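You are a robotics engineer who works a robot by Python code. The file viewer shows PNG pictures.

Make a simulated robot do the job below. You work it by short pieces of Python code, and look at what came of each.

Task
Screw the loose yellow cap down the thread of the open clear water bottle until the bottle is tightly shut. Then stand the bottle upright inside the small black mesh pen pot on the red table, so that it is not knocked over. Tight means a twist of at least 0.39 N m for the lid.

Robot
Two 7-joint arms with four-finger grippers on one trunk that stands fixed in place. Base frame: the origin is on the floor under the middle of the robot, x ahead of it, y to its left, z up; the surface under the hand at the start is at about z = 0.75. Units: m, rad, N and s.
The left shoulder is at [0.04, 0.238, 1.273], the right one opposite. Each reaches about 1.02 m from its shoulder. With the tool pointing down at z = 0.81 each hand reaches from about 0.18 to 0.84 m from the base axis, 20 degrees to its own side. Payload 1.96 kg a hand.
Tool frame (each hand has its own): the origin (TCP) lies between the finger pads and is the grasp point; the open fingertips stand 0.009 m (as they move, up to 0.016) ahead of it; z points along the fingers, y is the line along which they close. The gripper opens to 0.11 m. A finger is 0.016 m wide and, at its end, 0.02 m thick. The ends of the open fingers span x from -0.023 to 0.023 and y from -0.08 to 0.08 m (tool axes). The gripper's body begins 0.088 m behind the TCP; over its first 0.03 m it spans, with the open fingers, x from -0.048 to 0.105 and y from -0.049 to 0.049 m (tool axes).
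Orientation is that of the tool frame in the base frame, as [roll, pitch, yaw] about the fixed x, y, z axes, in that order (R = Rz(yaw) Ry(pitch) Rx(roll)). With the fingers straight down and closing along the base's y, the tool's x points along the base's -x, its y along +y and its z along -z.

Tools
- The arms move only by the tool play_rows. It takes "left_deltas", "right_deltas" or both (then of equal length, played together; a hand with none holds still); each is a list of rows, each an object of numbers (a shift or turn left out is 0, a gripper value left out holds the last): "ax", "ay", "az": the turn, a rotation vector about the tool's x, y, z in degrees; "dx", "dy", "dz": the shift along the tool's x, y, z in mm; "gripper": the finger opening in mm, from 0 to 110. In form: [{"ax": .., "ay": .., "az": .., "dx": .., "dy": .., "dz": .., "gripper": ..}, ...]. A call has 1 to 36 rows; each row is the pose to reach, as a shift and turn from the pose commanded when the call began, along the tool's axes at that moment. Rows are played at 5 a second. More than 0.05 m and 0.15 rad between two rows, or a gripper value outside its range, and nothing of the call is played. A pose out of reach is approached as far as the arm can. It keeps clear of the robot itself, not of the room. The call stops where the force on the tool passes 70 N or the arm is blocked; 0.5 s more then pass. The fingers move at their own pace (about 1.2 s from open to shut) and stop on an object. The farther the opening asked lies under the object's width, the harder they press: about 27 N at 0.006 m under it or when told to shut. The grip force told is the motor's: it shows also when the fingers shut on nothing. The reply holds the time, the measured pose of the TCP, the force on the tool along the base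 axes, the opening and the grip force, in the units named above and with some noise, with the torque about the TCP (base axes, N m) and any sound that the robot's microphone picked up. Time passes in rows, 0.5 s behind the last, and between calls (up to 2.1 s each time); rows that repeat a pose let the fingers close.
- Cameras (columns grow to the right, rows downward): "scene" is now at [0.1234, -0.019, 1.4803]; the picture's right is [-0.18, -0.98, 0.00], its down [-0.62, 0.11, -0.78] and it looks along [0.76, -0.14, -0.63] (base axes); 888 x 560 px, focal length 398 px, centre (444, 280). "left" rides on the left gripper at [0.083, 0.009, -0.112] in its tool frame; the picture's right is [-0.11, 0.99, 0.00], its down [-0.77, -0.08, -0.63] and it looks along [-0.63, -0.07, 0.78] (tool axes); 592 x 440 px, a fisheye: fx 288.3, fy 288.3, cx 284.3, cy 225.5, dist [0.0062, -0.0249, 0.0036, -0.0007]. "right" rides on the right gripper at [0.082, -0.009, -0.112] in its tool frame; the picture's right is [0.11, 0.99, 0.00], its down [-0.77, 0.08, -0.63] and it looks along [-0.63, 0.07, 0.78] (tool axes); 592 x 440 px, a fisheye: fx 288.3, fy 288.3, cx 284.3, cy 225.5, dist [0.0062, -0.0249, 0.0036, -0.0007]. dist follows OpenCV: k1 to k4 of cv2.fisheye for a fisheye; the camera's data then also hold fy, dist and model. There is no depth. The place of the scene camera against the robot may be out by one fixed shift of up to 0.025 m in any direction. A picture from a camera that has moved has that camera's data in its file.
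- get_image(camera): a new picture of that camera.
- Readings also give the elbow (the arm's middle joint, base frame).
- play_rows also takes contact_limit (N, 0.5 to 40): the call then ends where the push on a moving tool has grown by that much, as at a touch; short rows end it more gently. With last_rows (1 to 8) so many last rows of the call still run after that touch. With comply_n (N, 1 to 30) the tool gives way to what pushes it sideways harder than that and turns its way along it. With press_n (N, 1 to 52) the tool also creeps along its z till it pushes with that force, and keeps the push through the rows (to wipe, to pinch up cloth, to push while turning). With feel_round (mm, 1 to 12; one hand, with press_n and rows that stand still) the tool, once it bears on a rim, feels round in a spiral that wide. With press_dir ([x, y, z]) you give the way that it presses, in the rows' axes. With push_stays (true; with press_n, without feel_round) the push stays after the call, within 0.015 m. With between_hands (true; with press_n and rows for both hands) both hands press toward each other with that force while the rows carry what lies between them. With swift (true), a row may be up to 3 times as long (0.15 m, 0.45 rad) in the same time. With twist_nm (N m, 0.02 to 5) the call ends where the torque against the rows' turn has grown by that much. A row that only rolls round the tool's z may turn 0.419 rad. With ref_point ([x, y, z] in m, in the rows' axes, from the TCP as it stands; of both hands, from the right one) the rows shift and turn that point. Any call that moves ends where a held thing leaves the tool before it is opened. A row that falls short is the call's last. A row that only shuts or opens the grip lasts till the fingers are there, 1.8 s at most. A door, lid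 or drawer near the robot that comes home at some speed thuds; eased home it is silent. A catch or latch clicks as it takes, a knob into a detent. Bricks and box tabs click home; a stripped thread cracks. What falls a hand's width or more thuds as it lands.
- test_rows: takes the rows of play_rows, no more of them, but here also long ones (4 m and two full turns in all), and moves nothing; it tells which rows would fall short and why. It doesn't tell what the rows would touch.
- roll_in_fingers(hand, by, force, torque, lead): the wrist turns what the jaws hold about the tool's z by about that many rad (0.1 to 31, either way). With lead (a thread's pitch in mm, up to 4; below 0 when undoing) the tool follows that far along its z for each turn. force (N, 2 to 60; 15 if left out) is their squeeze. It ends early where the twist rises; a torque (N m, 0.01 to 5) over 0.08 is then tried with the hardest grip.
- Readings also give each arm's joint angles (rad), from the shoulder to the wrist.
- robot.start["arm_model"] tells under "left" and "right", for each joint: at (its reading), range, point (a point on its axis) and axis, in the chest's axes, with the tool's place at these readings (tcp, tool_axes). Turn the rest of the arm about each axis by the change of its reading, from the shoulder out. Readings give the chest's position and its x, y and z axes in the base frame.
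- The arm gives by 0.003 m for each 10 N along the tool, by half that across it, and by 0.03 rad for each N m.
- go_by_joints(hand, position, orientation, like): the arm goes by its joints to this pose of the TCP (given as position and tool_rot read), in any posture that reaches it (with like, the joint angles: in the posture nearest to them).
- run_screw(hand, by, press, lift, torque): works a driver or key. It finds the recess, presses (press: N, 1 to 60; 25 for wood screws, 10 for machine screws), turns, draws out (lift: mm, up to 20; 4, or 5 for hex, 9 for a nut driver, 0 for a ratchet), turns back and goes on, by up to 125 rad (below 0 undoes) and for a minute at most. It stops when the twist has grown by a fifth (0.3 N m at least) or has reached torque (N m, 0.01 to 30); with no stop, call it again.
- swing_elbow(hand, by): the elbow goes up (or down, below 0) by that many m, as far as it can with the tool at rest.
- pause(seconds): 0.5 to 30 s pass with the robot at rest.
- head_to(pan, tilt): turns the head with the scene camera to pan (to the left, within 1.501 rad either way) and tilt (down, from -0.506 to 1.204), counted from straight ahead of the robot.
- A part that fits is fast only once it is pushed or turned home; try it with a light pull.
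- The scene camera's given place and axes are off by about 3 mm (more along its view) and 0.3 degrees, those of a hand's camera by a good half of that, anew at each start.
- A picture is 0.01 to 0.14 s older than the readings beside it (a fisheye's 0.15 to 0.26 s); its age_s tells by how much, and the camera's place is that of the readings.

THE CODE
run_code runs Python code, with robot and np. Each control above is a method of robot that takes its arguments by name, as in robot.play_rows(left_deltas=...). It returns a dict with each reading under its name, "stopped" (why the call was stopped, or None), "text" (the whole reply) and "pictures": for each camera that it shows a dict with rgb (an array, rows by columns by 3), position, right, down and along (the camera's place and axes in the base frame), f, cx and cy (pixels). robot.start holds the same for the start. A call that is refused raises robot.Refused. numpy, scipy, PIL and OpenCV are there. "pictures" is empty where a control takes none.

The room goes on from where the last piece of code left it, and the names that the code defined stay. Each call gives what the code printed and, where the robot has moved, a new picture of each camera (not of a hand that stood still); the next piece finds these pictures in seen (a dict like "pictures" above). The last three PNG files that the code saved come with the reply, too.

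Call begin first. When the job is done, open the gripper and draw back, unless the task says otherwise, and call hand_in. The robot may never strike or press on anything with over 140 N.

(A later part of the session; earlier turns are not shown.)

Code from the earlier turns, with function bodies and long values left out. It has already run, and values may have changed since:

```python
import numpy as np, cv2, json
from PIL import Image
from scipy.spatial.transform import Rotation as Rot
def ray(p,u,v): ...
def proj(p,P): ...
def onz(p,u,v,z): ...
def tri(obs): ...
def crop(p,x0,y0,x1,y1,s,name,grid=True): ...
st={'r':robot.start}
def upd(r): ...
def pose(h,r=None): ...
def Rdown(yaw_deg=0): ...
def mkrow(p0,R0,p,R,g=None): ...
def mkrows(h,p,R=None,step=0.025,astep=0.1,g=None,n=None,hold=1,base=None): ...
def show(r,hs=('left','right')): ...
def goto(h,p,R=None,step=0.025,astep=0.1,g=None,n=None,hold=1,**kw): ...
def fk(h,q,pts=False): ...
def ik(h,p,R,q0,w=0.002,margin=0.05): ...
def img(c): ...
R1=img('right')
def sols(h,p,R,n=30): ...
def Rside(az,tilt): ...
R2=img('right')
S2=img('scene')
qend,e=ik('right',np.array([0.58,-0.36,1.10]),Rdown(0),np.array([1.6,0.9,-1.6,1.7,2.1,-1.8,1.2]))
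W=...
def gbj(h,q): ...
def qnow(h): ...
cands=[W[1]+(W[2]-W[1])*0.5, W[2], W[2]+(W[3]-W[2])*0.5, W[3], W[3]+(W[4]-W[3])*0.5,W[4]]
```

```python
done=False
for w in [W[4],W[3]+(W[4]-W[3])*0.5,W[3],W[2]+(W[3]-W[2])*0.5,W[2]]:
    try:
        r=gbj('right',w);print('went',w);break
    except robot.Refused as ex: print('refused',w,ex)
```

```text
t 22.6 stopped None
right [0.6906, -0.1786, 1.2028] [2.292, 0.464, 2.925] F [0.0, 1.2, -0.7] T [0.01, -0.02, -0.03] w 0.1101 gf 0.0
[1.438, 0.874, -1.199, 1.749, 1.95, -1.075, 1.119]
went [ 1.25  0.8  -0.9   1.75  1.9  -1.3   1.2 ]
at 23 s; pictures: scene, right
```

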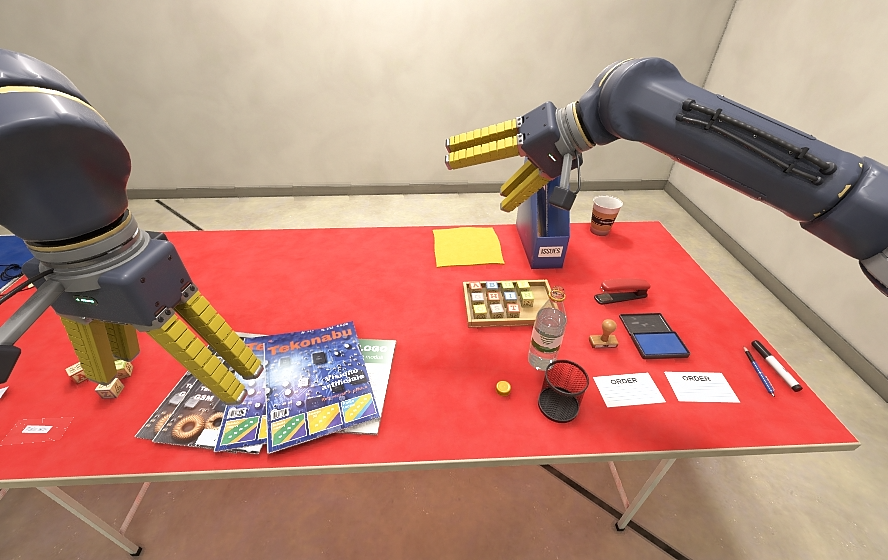

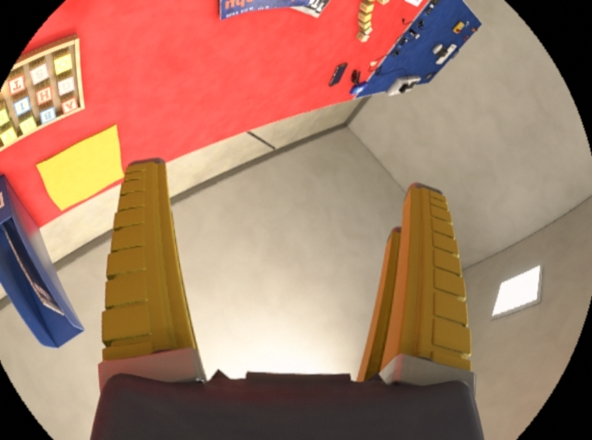

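```python
r=goto('right',[0.64,-0.30,1.12],Rdown(0))
r=goto('right',[0.665,-0.341,1.02],Rdown(0),hold=3)
print(r['right_joint angles'])
robot.pause(seconds=0.5)
V={}
V['a']=img('right')
print(proj(V['a'],[0.668,-0.341,0.9495]))
crop(V['a'],220,40,380,240,5,'a.png')
```

```text
t 25.9 stopped None
right [0.6399, -0.2999, 1.1205] [-3.138, 0.001, -3.138] F [-0.4, -0.7, 0.1] T [0.03, -0.01, -0.03] w 0.1101 gf 0.0
t 27.7 stopped None
right [0.665, -0.3406, 1.0223] [-3.138, 0.001, -3.138] F [-1.0, 0.0, 0.2] T [-0.04, 0.02, -0.02] w 0.1101 gf 0.0
[1.571, 0.787, -1.637, 1.459, 2.147, -1.819, 1.241]
[[281.86127438 154.75625633]]
at 28 s; pictures: scene, right, a.png
```

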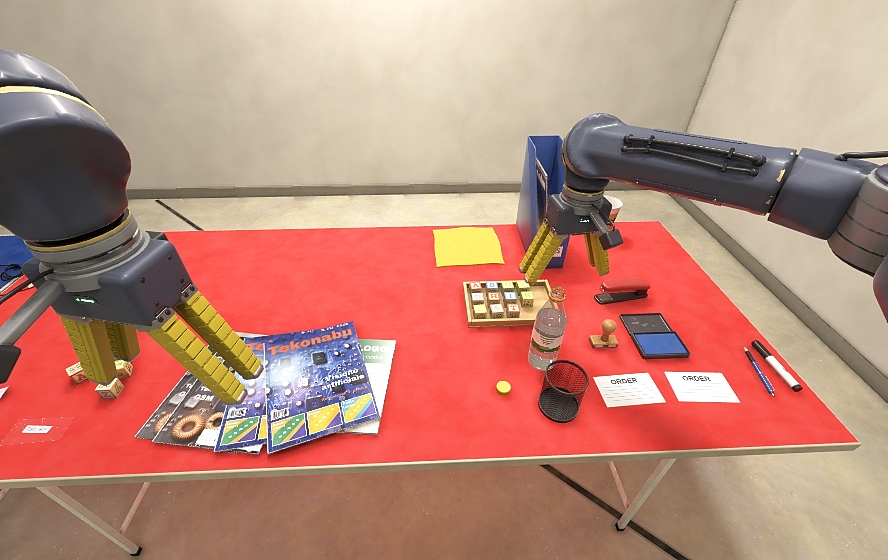

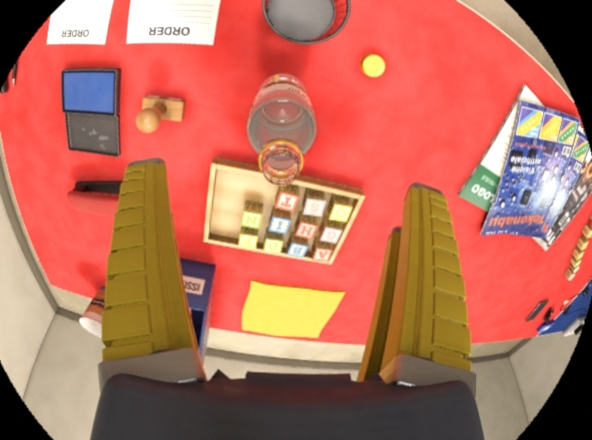

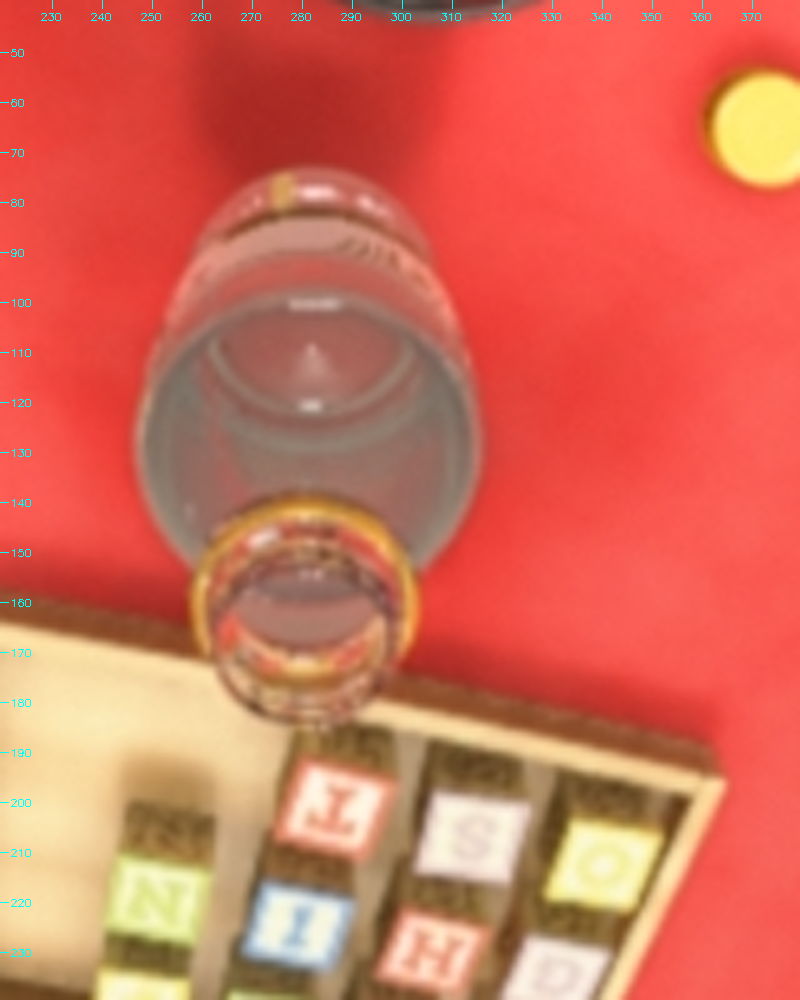

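```python
def settle(s_=0.5):
    return upd(robot.pause(seconds=s_))
r=goto('right',[0.668,-0.341,1.01],Rdown(90),hold=3);settle();V['b']=img('right')
r=goto('right',[0.668,-0.341,1.01],Rdown(175),hold=3);settle();V['c']=img('right')
print(st['r']['right_joint angles'])
for k,nm in(('b','a.png'),('c','b.png')):
    print(proj(V[k],[0.668,-0.341,0.9495]))
    crop(V[k],230,70,340,210,7,nm)
```

```text
t 33.1 stopped None
right [0.6683, -0.3407, 1.0063] [3.14, 0.004, -1.577] F [0.8, 0.5, -0.3] T [0.01, 0.03, -0.01] w 0.1101 gf 0.1
t 38.3 stopped None
right [0.6691, -0.3417, 1.0123] [3.14, -0.001, -0.089] F [-0.1, -0.8, 0.3] T [0.01, 0.02, 0.01] w 0.1101 gf 0.0
[1.258, 0.737, -1.119, 1.44, 2.089, -2.211, -1.644]
[[284.20032636 158.4699557 ]]
[[283.43653464 157.62492677]]
at 39 s; pictures: scene, right, a.png, b.png
```

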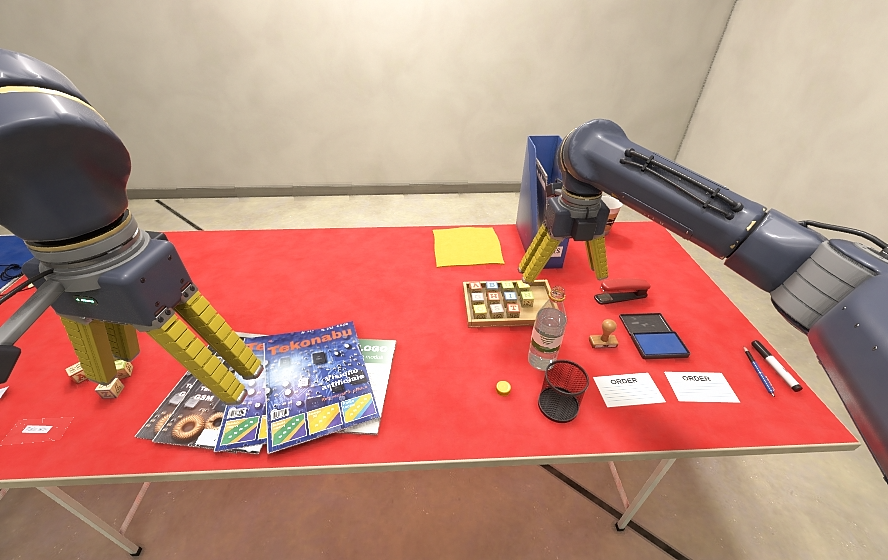

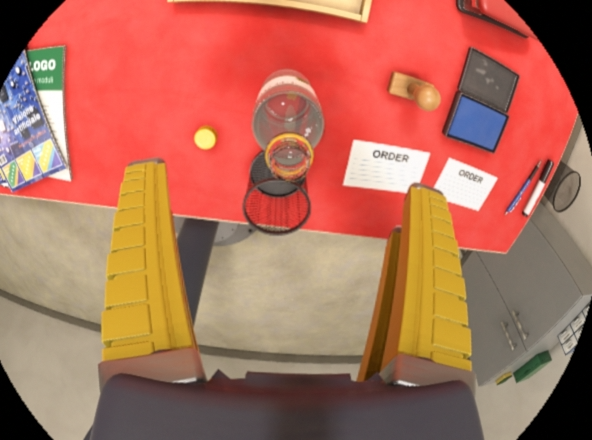

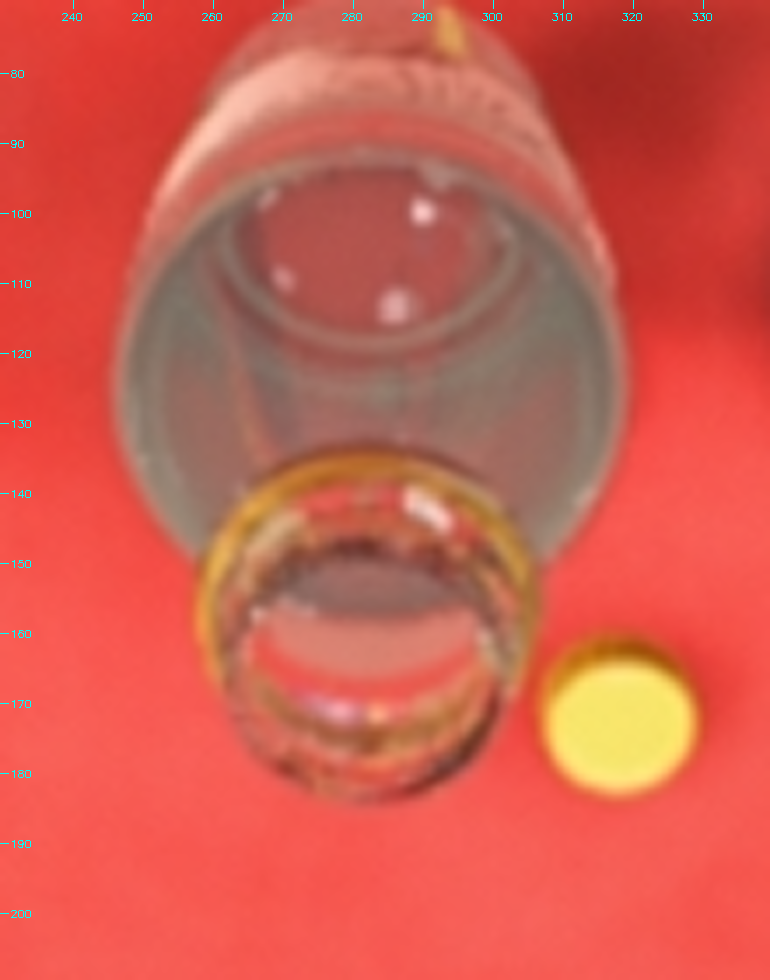

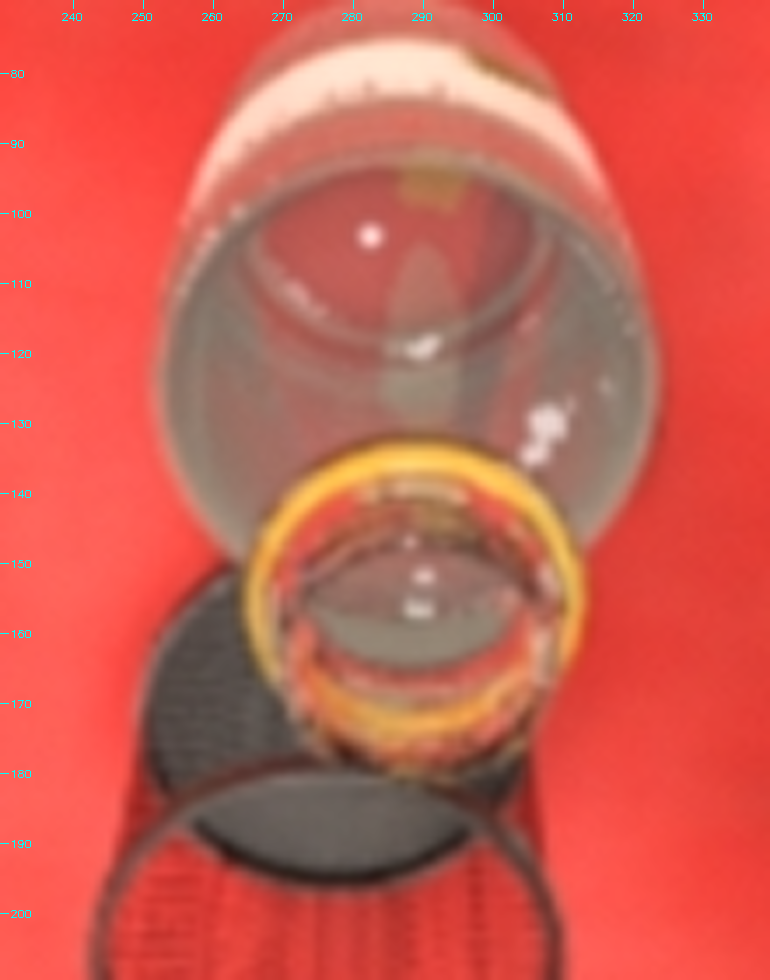

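```python
ring=tri([(V['a'],280.7,159),(V['b'],282.2,155.5),(V['c'],289,154)]);print('ring',ring)
mouth=tri([(V['a'],280.5,167.5),(V['b'],282,165),(V['c'],289.3,163.5)]);print('mouth',mouth)
water=tri([(V['a'],281.5,128.5),(V['b'],282.5,124.5),(V['c'],288,124)]);print('water',water)
def yellow_blob(p,P,rad=20,thr=190):
    u,v=proj(p,P)[0];im=p['rgb'].astype(int)
    yy,xx=np.mgrid[:im.shape[0],:im.shape[1]]
    m=(im[...,1]>thr)&(im[...,0]>200)&(im[...,2]<im[...,1]-50)&(np.hypot(xx-u,yy-v)<rad)
    return xx[m].mean(),yy[m].mean(),m.sum()
ob=[]
for p in (V['a'],V['b'],V['c'],R1):
    b=yellow_blob(p,[0.609,-0.232,0.758]);print(b);ob.append((p,b[0],b[1]))
cap=tri(ob);print('cap',cap)
def circ(c,r,n=72):
    t=np.linspace(0,2*np.pi,n);return np.array(c)+np.stack([r*np.cos(t),r*np.sin(t),0*t],1)
def overlay(p,curves,box,s,name=None):
    x0,y0,x1,y1=box
    im=cv2.resize(np.ascontiguousarray(p['rgb'][y0:y1,x0:x1]),None,fx=s,fy=s,interpolation=cv2.INTER_CUBIC)
    for c,col in curves:
        for u,v in proj(p,c): cv2.circle(im,(int((u-x0+.5)*s),int((v-y0+.5)*s)),1,col,-1)
    if name: Image.fromarray(im).save(name)
    return im
cv_=[(circ(ring[0],0.016),(0,0,255)),(circ(mouth[0],0.0125),(0,255,0)),(circ(water[0],0.029),(0,255,255)),(circ(cap[0],0.015),(0,0,255))]
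Image.fromarray(np.hstack([overlay(V[k],cv_,(240,80,340,200),5) for k in 'abc'])).save('a.png')
```

```text
ring (array([ 0.67046735, -0.3431578 ,  0.95026839]), [0.0017, 0.001, 0.0016])
mouth (array([ 0.67028158, -0.34313379,  0.96377177]), [0.0017, 0.0007, 0.0016])
water (array([ 0.67041848, -0.34317488,  0.88795554]), [0.0016, 0.0008, 0.0016])
(np.float64(373.3669467787115), np.float64(65.62464985994397), np.int64(357))
(np.float64(318.0772058823529), np.float64(173.2610294117647), np.int64(272))
(np.float64(204.50788643533124), np.float64(138.47003154574134), np.int64(317))
(np.float64(359.9159292035398), np.float64(156.81858407079645), np.int64(226))
cap (array([ 0.60948923, -0.23311224,  0.76256423]), [0.0018, 0.0004, 0.0013, 0.0013])
at 39 s; pictures: a.png
```

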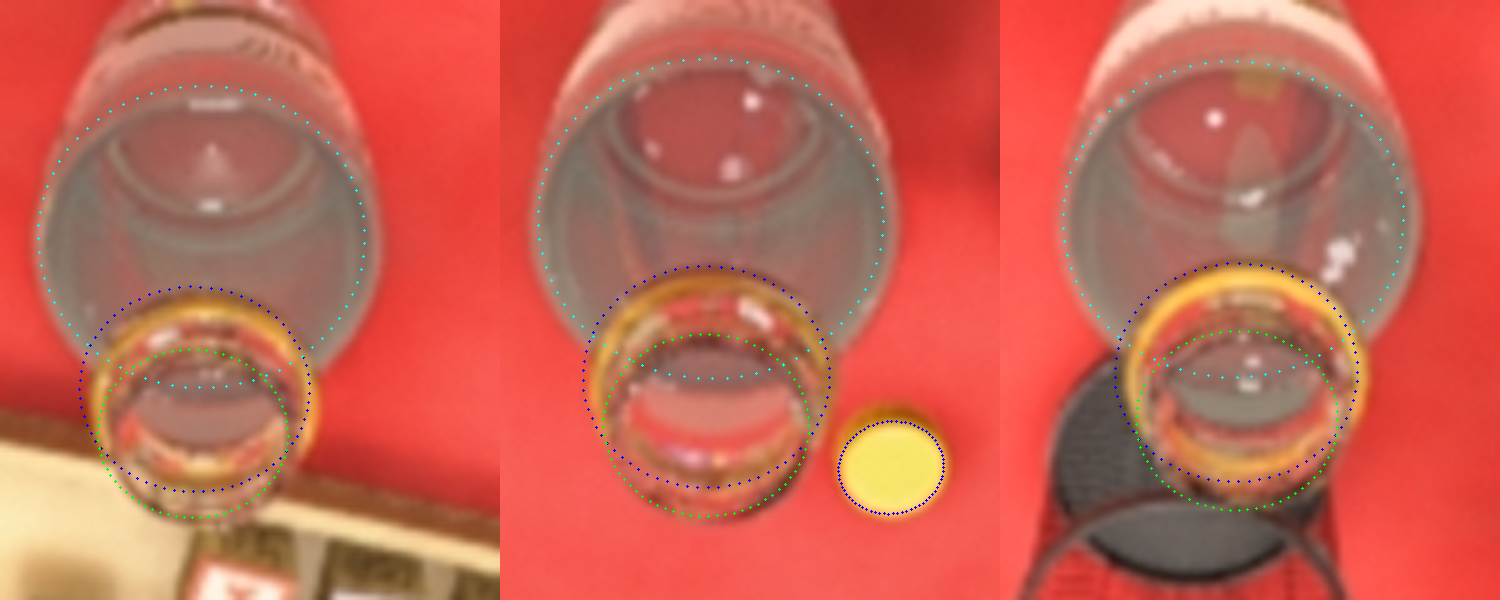

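```python
BOT=np.array([0.6703,-0.3431,0.964])
r=goto('right',[0.64,-0.28,1.04],Rdown(100),astep=0.14,g=55)
r=goto('right',[0.6095,-0.233,1.02],Rdown(25),astep=0.14)
r=goto('right',[0.6095,-0.233,0.85],Rdown(25),hold=2);r=settle()
print(r['right_joint angles'],r['right_elbow'])
V['d']=img('right');print(proj(V['d'],cap[0]),yellow_blob(V['d'],cap[0],30,170))
```

```text
t 42.1 stopped None
right [0.6398, -0.2805, 1.0396] [3.139, 0.0, -1.397] F [-0.9, 0.7, 0.4] T [0.02, 0.01, -0.01] w 0.0563 gf 3.1
t 45.0 stopped None
right [0.6095, -0.2325, 1.0202] [-3.141, 0.001, -2.707] F [0.5, 0.2, 0.3] T [0.01, -0.01, -0.03] w 0.0563 gf 3.4
t 47.3 stopped None
right [0.6098, -0.2326, 0.8511] [-3.141, -0.003, -2.706] F [0.1, -1.0, -1.0] T [-0.01, 0.01, 0.02] w 0.0563 gf 3.4
[1.311, 0.663, -1.684, 1.588, 1.813, -1.555, 0.984] [0.395, -0.4873, 1.175]
[[285.58532694 141.48071649]] (np.float64(284.55209347614414), np.float64(142.44401168451802), np.int64(1027))
at 48 s; pictures: scene, right
```

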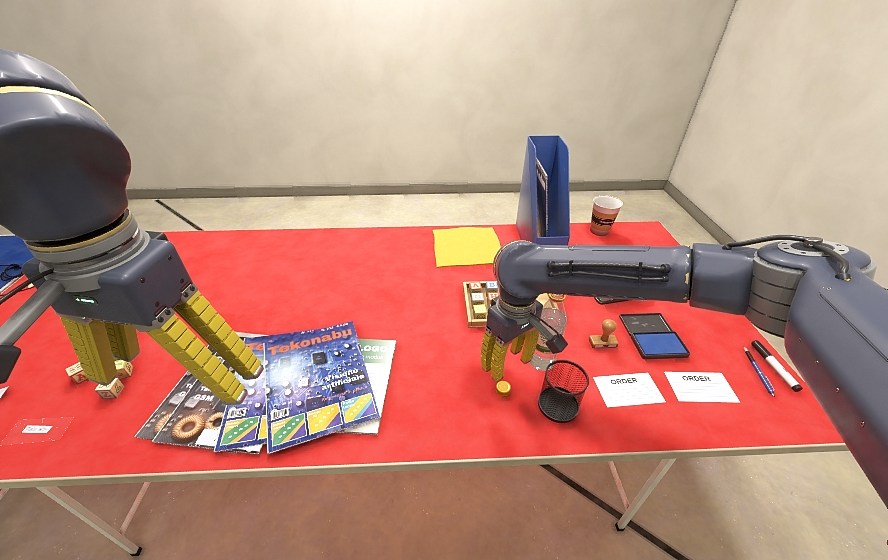

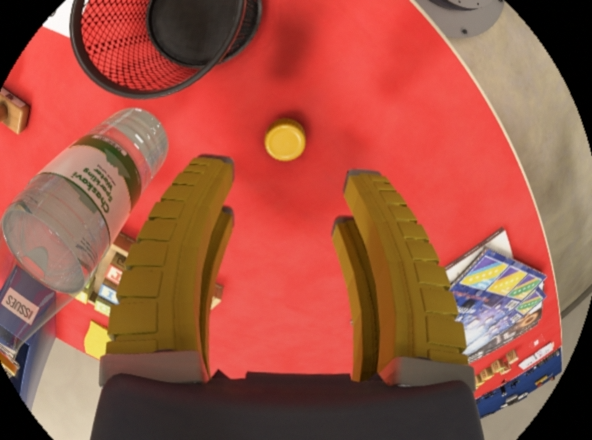

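```python
r=goto('right',[0.6095,-0.233,0.795],Rdown(25),g=45,hold=3);r=settle()
V['e']=img('right');S3=img('scene')
print(proj(V['e'],cap[0]),yellow_blob(V['e'],cap[0],32,150))
crop(V['e'],180,110,400,270,5,'a.png')
crop(S3,450,290,600,420,7,'b.png')
```

```text
t 49.1 stopped None
right [0.6085, -0.2348, 0.7937] [-3.141, -0.001, -2.706] F [0.5, -0.3, -0.1] T [-0.02, 0.01, -0.01] w 0.0456 gf 3.4
[[281.76849981 183.87993772]] (np.float64(284.50502512562815), np.float64(182.76381909547737), np.int64(1592))
at 50 s; pictures: scene, right, a.png, b.png
```

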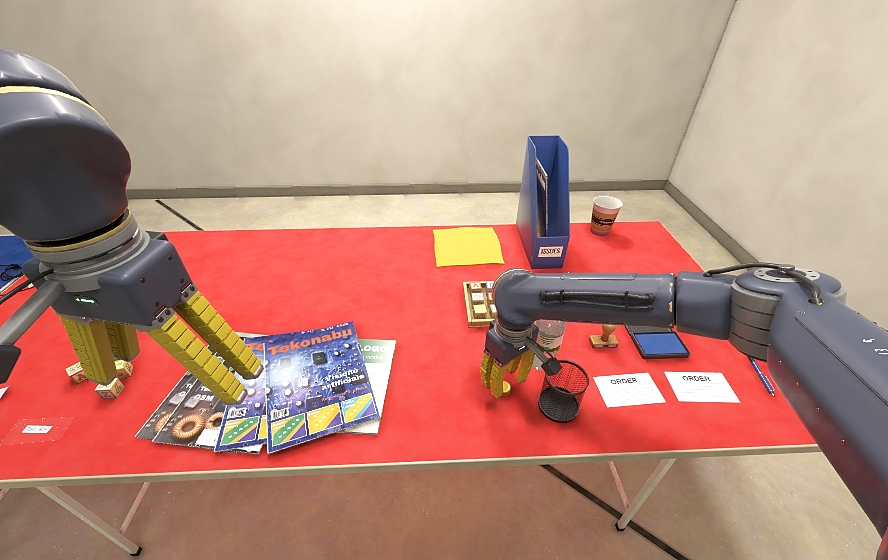

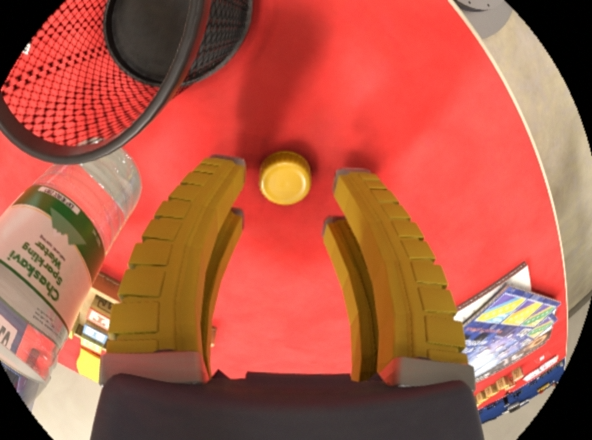

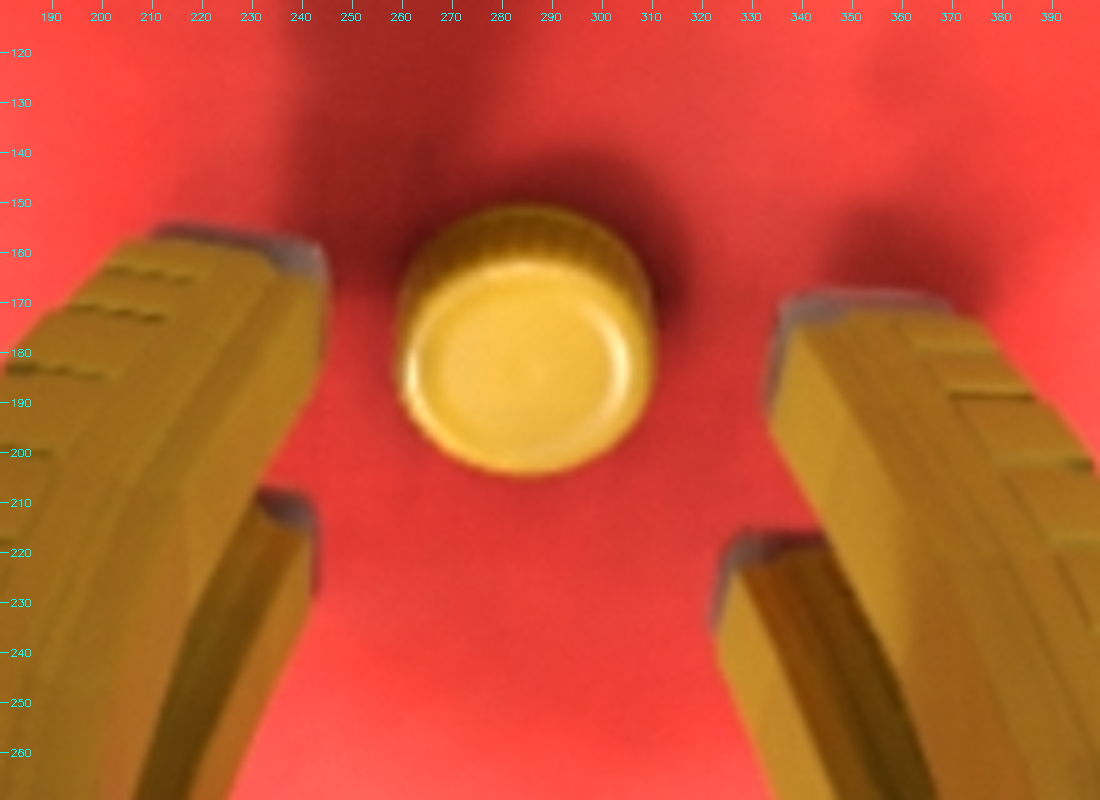

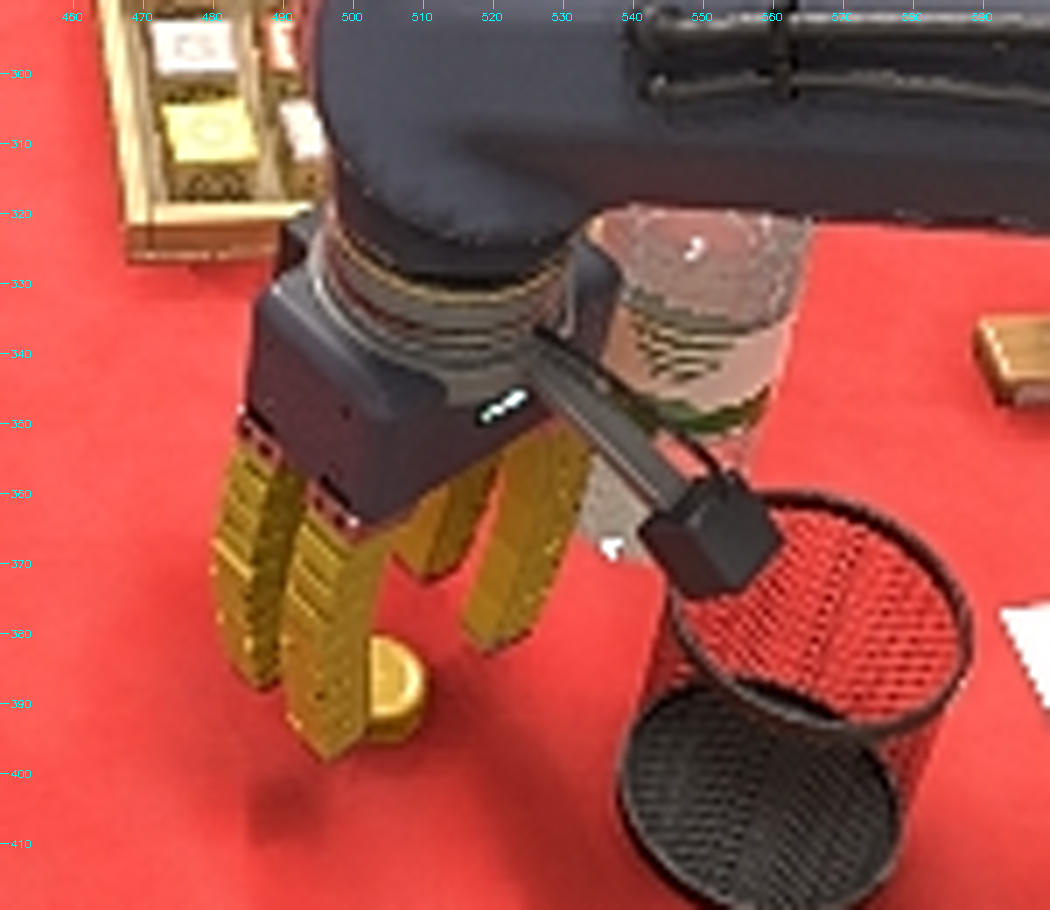

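```python
r=goto('right',[0.6095,-0.233,0.778],Rdown(25),n=3,hold=2);r=settle();show(r,['right'])
r=goto('right',[0.6095,-0.233,0.756],Rdown(25),n=18,hold=0,contact_limit=3);print(r['text'][:700])
r=settle();show(r,['right'])
```

```text
t 50.7 stopped None
right [0.61, -0.2321, 0.7779] [3.141, 0.001, -2.702] F [0.0, -1.0, 0.1] T [-0.02, -0.01, 0.01] w 0.0456 gf 2.9
t 51.2 stopped None
right [0.61, -0.2321, 0.778] [3.141, -0.001, -2.706] F [0.1, -0.6, 0.4] T [-0.01, 0.02, 0.02] w 0.0456 gf 3.7
t 54.1 stopped stopped in row 12 (right hand): the force on the tool changed by as much as was asked; the commanded pose now lies on the row's line, as far along as the tool got
right [0.6101, -0.2324, 0.7665] [3.141, -0.001, -2.706] F [-0.3, 0.1, 0.1] T [-0.06, -0.01, -0.02] w 0.0461 gf 3.4
time: 54.1
left_position: [0.42, 0.2002, 1.1503]
left_tool_rot: [3.14, 0.0, 2.794]
left_ft_force: [-0.2, -0.5, -0.2]
left_torque: [-0.01, 0.0, 0.0]
left_gripper_width: 0.1097
left_grasp_force: 0.2
left_joint angles: [1.892, 0.819, -1.635, 2.29, -1.901, 1.892, -2.634]
left_elbow: [0.3509, 0.5395, 1.3743]
right_position: [0.6101, -0.2324, 0.7665]
right_tool_rot: [3.141, -0.001, -2.706]
right_ft_force: [-0.3, 0.1, 0.1]
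right_torque: [-0.06, -0.01, -0.02]
right_gripper_width: 0.0461
right_grasp_force: 3.4
right_joint angles: [1.176, 0.611, -1.676, 1.454, 1.684, -1.436, 0.89]
right_elbow: [0.3917, -0.4662, 1.1226]
right joints allow a turn about the tool's z of: [2.094, -3.84]
chest position: [-0
t 54.6 stopped None
right [0.6101, -0.2324, 0.7665] [3.141, -0.001, -2.706] F [-0.1, -0.3, 0.7] T [-0.02, -0.01, 0.0] w 0.0461 gf 3.2
at 55 s; pictures: scene, right
```

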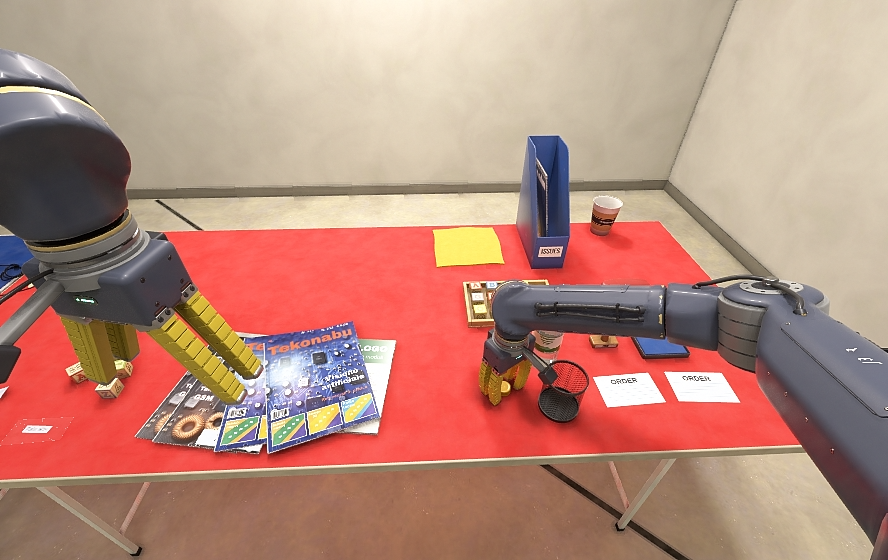

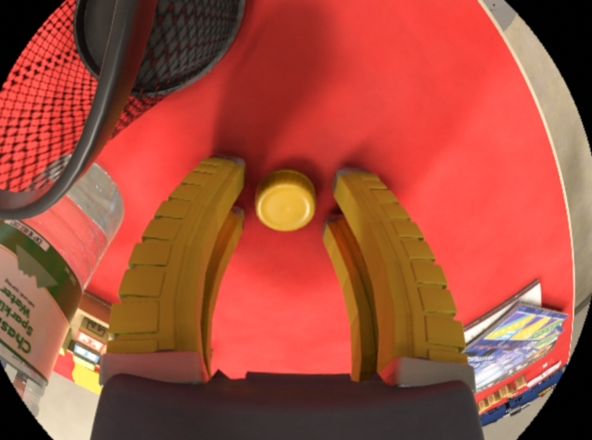

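```python
r=goto('right',[0.6097,-0.2328,0.7678],Rdown(25),n=1,hold=1)
r=upd(robot.play_rows(right_deltas=[{'gripper':36},{'gripper':36},{'gripper':30},{'gripper':30},{'gripper':22},{'gripper':22},{'gripper':22},{'gripper':22}]));show(r,['right'])
r=settle();show(r,['right'])
V['f']=img('right')
crop(V['f'],200,130,380,270,5,'a.png')
```

```text
t 55.2 stopped None
right [0.6084, -0.233, 0.7666] [-3.14, 0.0, -2.695] F [-1.2, -0.6, -0.3] T [-0.01, 0.02, 0.0] w 0.0458 gf 3.4
t 58.1 stopped None
right [0.6085, -0.2329, 0.7666] [3.141, 0.0, -2.695] F [0.3, -0.4, 1.0] T [0.0, -0.01, 0.03] w 0.0233 gf 4.1
t 58.6 stopped None
right [0.6085, -0.233, 0.7666] [3.141, 0.0, -2.695] F [0.3, 0.1, 0.1] T [0.0, 0.0, -0.01] w 0.0233 gf 4.2
at 59 s; pictures: scene, right, a.png
```

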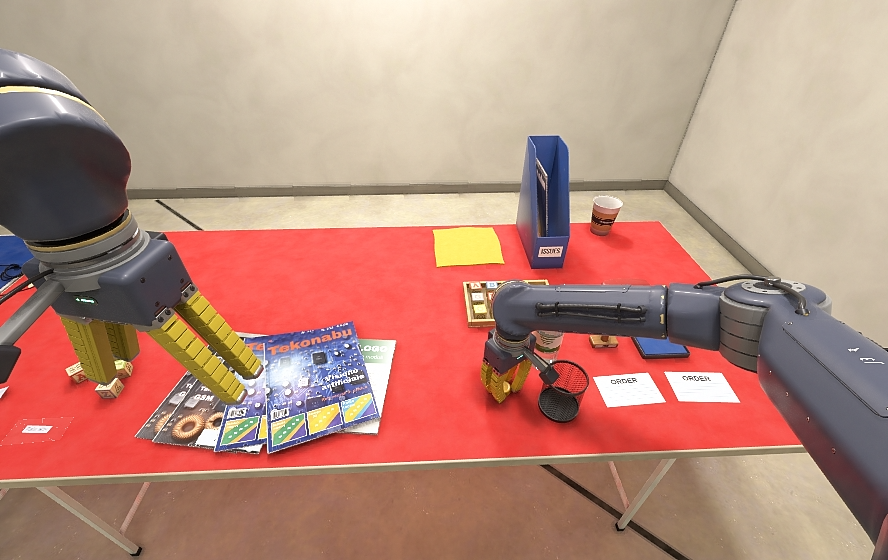

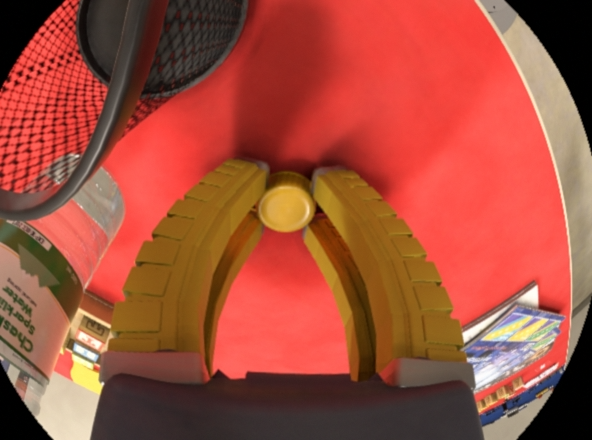

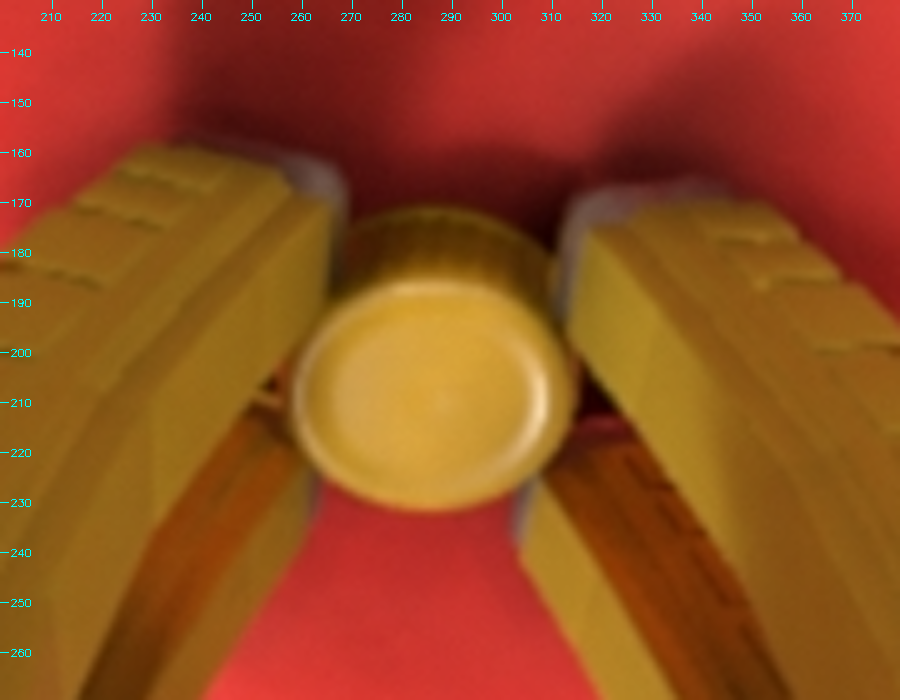

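```python
r=upd(robot.play_rows(right_deltas=[{'gripper':30},{'gripper':30},{'dz':-2,'dx':-0.5},{'dz':-2,'dx':-0.5},{'dz':-2,'dx':-0.5}]));show(r,['right'])
r=upd(robot.play_rows(right_deltas=[{'gripper':23},{'gripper':23},{'gripper':17},{'gripper':17},{'gripper':17}]));show(r,['right'])
r=settle();show(r,['right'])
V['g0']=img('right');zg=r['right_position'][2]
p,R=pose('right');r=goto('right',p+[0,0,0.025],n=4,hold=2);r=settle();show(r,['right'])
V['g']=img('right')
crop(V['g0'],200,130,380,270,5,'a.png');crop(V['g'],200,130,380,270,5,'b.png')
```

```text
t 60.4 stopped None
right [0.61, -0.2319, 0.7695] [3.141, 0.0, -2.695] F [0.7, 0.1, 0.1] T [-0.02, -0.04, -0.01] w 0.0314 gf 4.4
t 62.2 stopped None
right [0.6099, -0.2318, 0.7698] [3.141, 0.0, -2.695] F [0.2, 0.5, 1.6] T [-0.02, 0.05, 0.01] w 0.0204 gf 11.0
t 62.7 stopped None
right [0.6099, -0.2318, 0.7698] [3.141, 0.0, -2.695] F [-0.7, -1.0, 0.4] T [0.0, 0.02, 0.06] w 0.0204 gf 11.6
t 64.0 stopped None
right [0.6092, -0.2331, 0.7956] [-3.141, -0.001, -2.696] F [0.5, 0.2, 0.3] T [-0.03, -0.02, -0.02] w 0.0204 gf 11.1
t 64.5 stopped None
right [0.6092, -0.2329, 0.7954] [-3.142, -0.001, -2.695] F [-0.5, 0.5, -0.6] T [0.0, -0.02, -0.01] w 0.0204 gf 11.5
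at 65 s; pictures: scene, right, a.png, b.png
```

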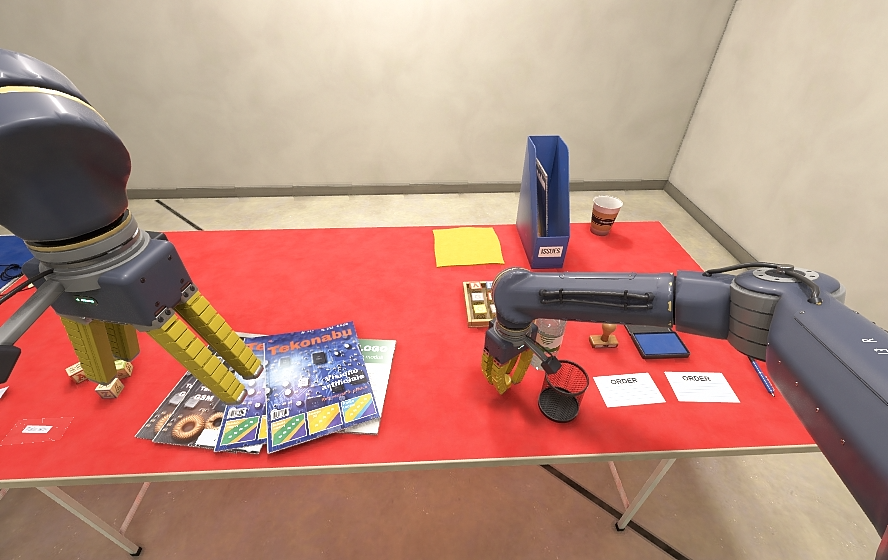

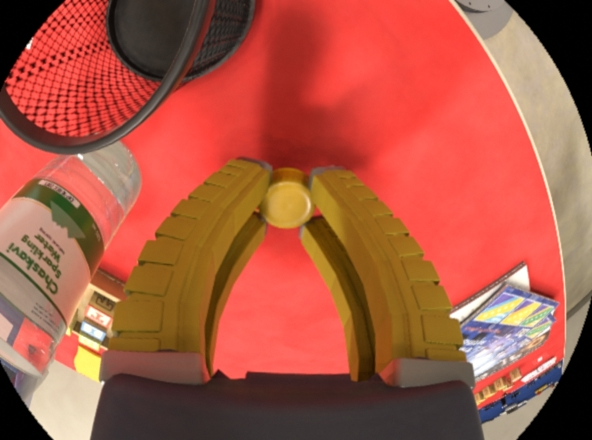

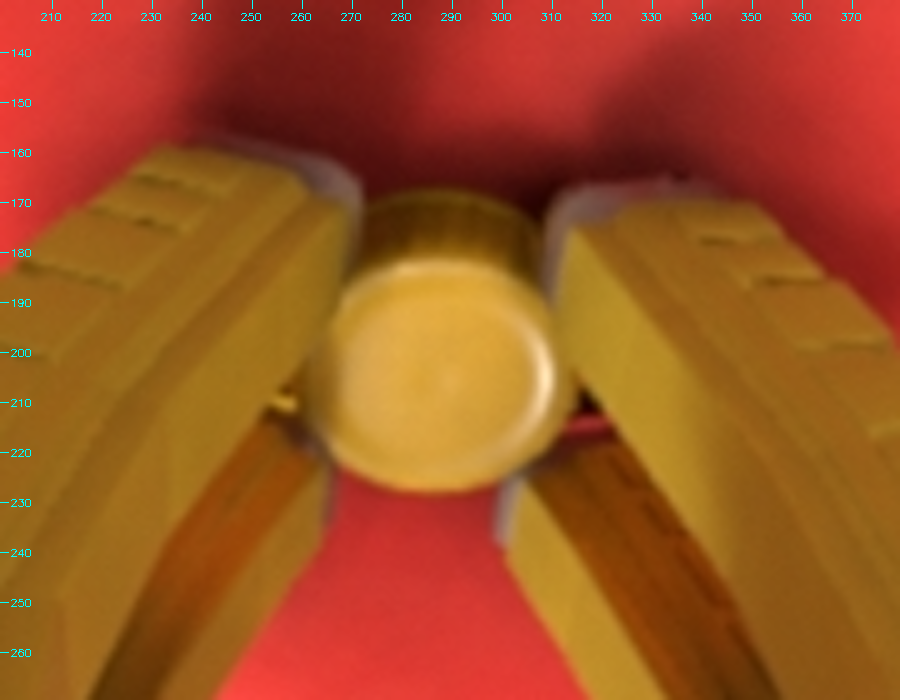

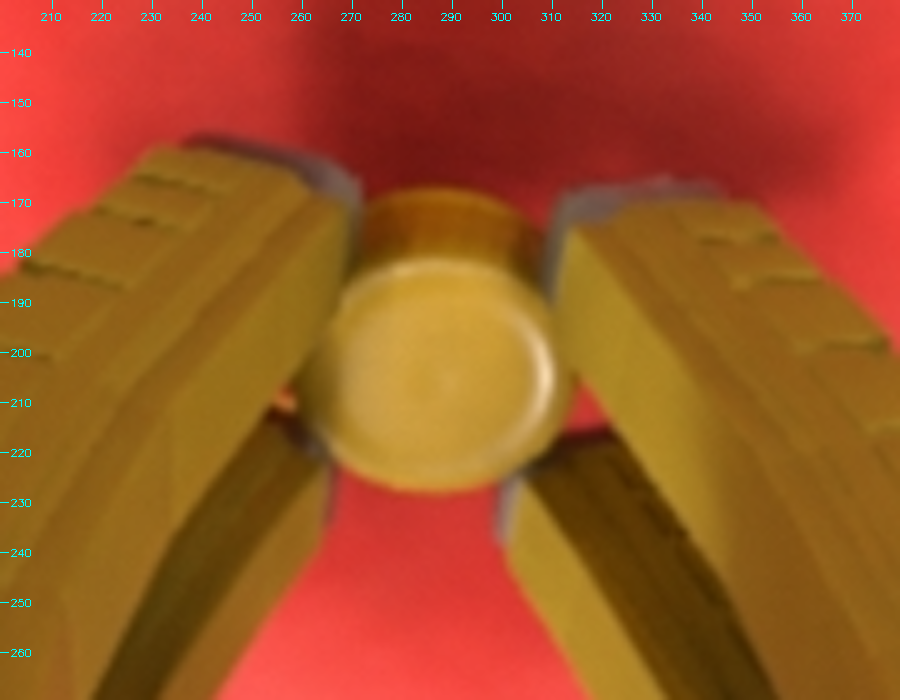

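```python
CAPB=zg-0.750
r=goto('right',[0.6092,-0.233,1.06],Rdown(25),step=0.03)
r=goto('right',[0.66,-0.40,1.08],Rdown(90),hold=2)
POT=np.array([0.552,-0.332,0.842])
cv_=[(circ(POT,0.043,120),(0,255,0)),(circ([POT[0],POT[1],0.752],0.043,120),(0,255,255))]
Image.fromarray(np.hstack([overlay(V['d'],cv_,(50,0,290,140),3),overlay(V['c'],cv_,(160,120,400,260),3)])).save('a.png')
def side_p(c,az,tilt,z,depth=0.006):
    R=Rside(az,tilt);return np.array([c[0],c[1],z])+R[:,2]*depth,R
for az,t in[(-62,5),(-65,5),(-65,0),(-68,5)]:
    for c,z in((BOT,0.872),(BOT,0.99),(POT,0.99),(POT,0.875)):
        p,R=side_p(c,az,t,z)
        qq,e=ik('left',p,R,np.array([0.95,-0.24,-1.6,0.7,-1.9,-0.45,0.1]),margin=0.02);print(az,t,c[0],z,qq.round(2),round(e,4))
```

```text
t 67.6 stopped None
right [0.6093, -0.2338, 1.0571] [3.141, 0.003, -2.704] F [0.5, 0.7, 0.0] T [-0.02, 0.01, 0.0] w 0.0204 gf 11.5
t 71.0 stopped None
right [0.6591, -0.4015, 1.0815] [-3.135, 0.0, -1.573] F [0.8, 0.3, 0.3] T [-0.05, 0.03, 0.02] w 0.0204 gf 11.2
-62 5 0.6703 0.872 [ 0.98 -0.21 -1.68  0.75 -1.92 -0.35  0.1 ] 0.0
-62 5 0.6703 0.99 [ 0.89 -0.14 -1.18  1.11 -2.44  0.17 -0.03] 0.0001
-62 5 0.552 0.99 [ 1.37 -0.09 -2.06  1.54 -0.42 -0.85 -0.73] 0.0001
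-62 5 0.552 0.875 [ 1.04 -0.08 -1.92  1.28 -0.84 -0.64 -0.76] 0.0001
-65 5 0.6703 0.872 [ 1.03 -0.22 -1.8   0.71 -1.97 -0.43  0.3 ] 0.0
-65 5 0.6703 0.99 [ 0.99 -0.11 -1.33  1.08 -2.2   0.07 -0.06] 0.0001
-65 5 0.552 0.99 [ 0.65 -0.08 -1.09  1.52 -2.84  0.46  0.03] 0.0001
-65 5 0.552 0.875 [ 1.03 -0.06 -1.89  1.27 -0.96 -0.55 -0.7 ] 0.0001
-65 0 0.6703 0.872 [ 1.   -0.26 -1.79  0.61 -2.   -0.57  0.4 ] 0.0
-65 0 0.6703 0.99 [ 1.02 -0.11 -1.45  1.04 -1.93 -0.14 -0.13] 0.0001
-65 0 0.552 0.99 [ 1.25 -0.05 -1.95  1.49 -0.68 -0.74 -0.71] 0.0001
-65 0 0.552 0.875 [ 0.63 -0.07 -1.26  1.21 -2.18 -0.08 -0.35] 0.0001
-68 5 0.6703 0.872 [ 1.06 -0.24 -1.89  0.65 -2.02 -0.5   0.48] 0.0001
-68 5 0.6703 0.99 [ 1.13 -0.1  -1.59  1.05 -1.92 -0.12  0.  ] 0.0
-68 5 0.552 0.99 [ 0.71 -0.05 -1.15  1.51 -2.73  0.4   0.04] 0.0001
-68 5 0.552 0.875 [ 0.67 -0.06 -1.27  1.25 -2.34  0.06 -0.21] 0.0001
at 71 s; pictures: scene, right, a.png
```

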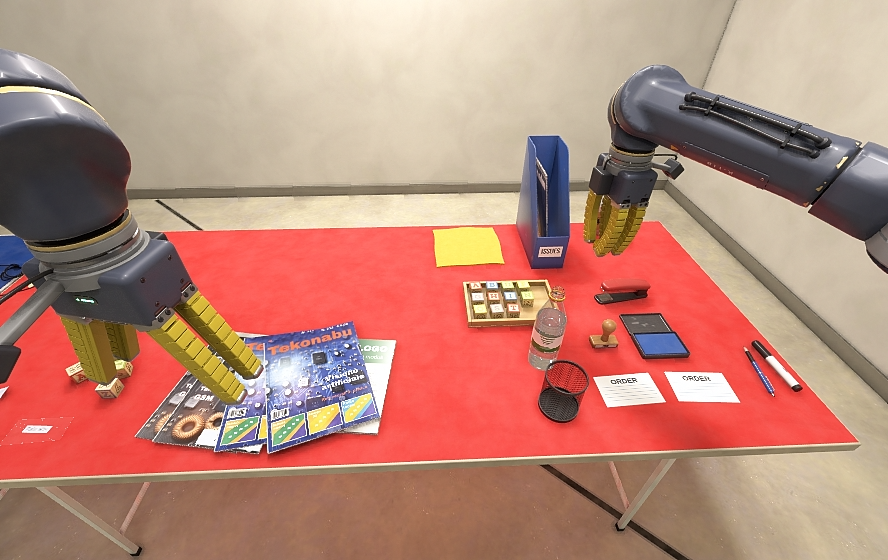

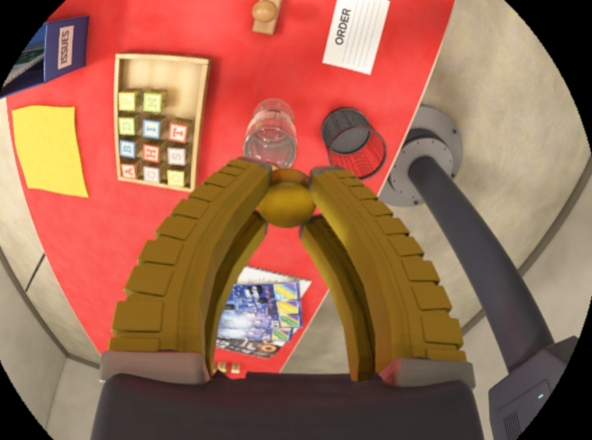

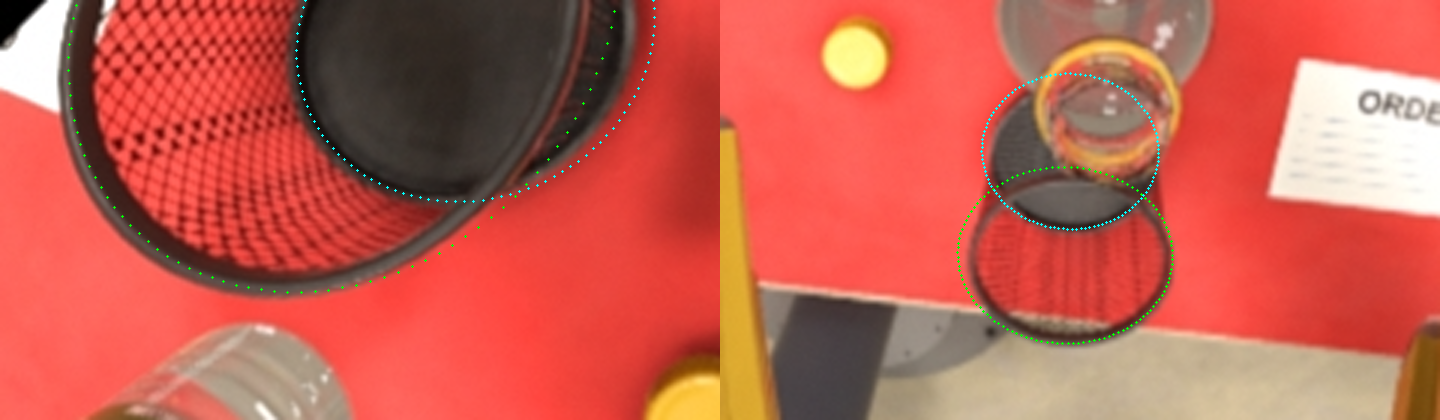

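```python
AZ,TI=-65,5
PG,RG=side_p(BOT,AZ,TI,0.872)
pre=PG-RG[:,2]*0.22+[0,0,0.08]
qq,e=ik('left',pre,RG,np.array([1.1,0.05,-1.85,1.4,-1.2,-0.5,-0.5]));print(pre,qq.round(2),e)
a=qnow('left')
for t in np.linspace(0,1,6):
    p,R,P=fk('left',a+(qq-a)*t,True);print(p.round(2),R[:,2].round(2),P[3].round(2))
try:
    r=gbj('left',qq)
except robot.Refused as ex: print('refused',ex)
```

```text
[ 0.58020384 -0.14988817  0.97065133] [ 1.28  0.36 -1.96  1.76 -0.88 -0.59 -0.68] 4.073170345951455e-05
[0.42 0.2  1.15] [ 0.  0. -1.] [0.35 0.54 1.37]
[0.44 0.1  1.1 ] [-0.1  -0.32 -0.94] [0.39 0.51 1.34]
[ 0.46 -0.    1.07] [-0.15 -0.63 -0.77] [0.41 0.47 1.3 ]
[ 0.49 -0.08  1.04] [-0.07 -0.85 -0.51] [0.43 0.44 1.25]
[ 0.53 -0.13  1.01] [ 0.14 -0.95 -0.27] [0.44 0.4  1.19]
[ 0.58 -0.15  0.97] [ 0.42 -0.9  -0.09] [0.44 0.36 1.14]
t 75.3 stopped None
left [0.5793, -0.1496, 0.9708] [-3.107, -1.486, -1.166] F [-0.2, 0.4, -0.1] T [-0.01, 0.0, 0.0] w 0.1097 gf 0.0
[1.244, 0.372, -1.911, 1.761, -0.866, -0.548, -0.752]
at 75 s; pictures: scene, left
```

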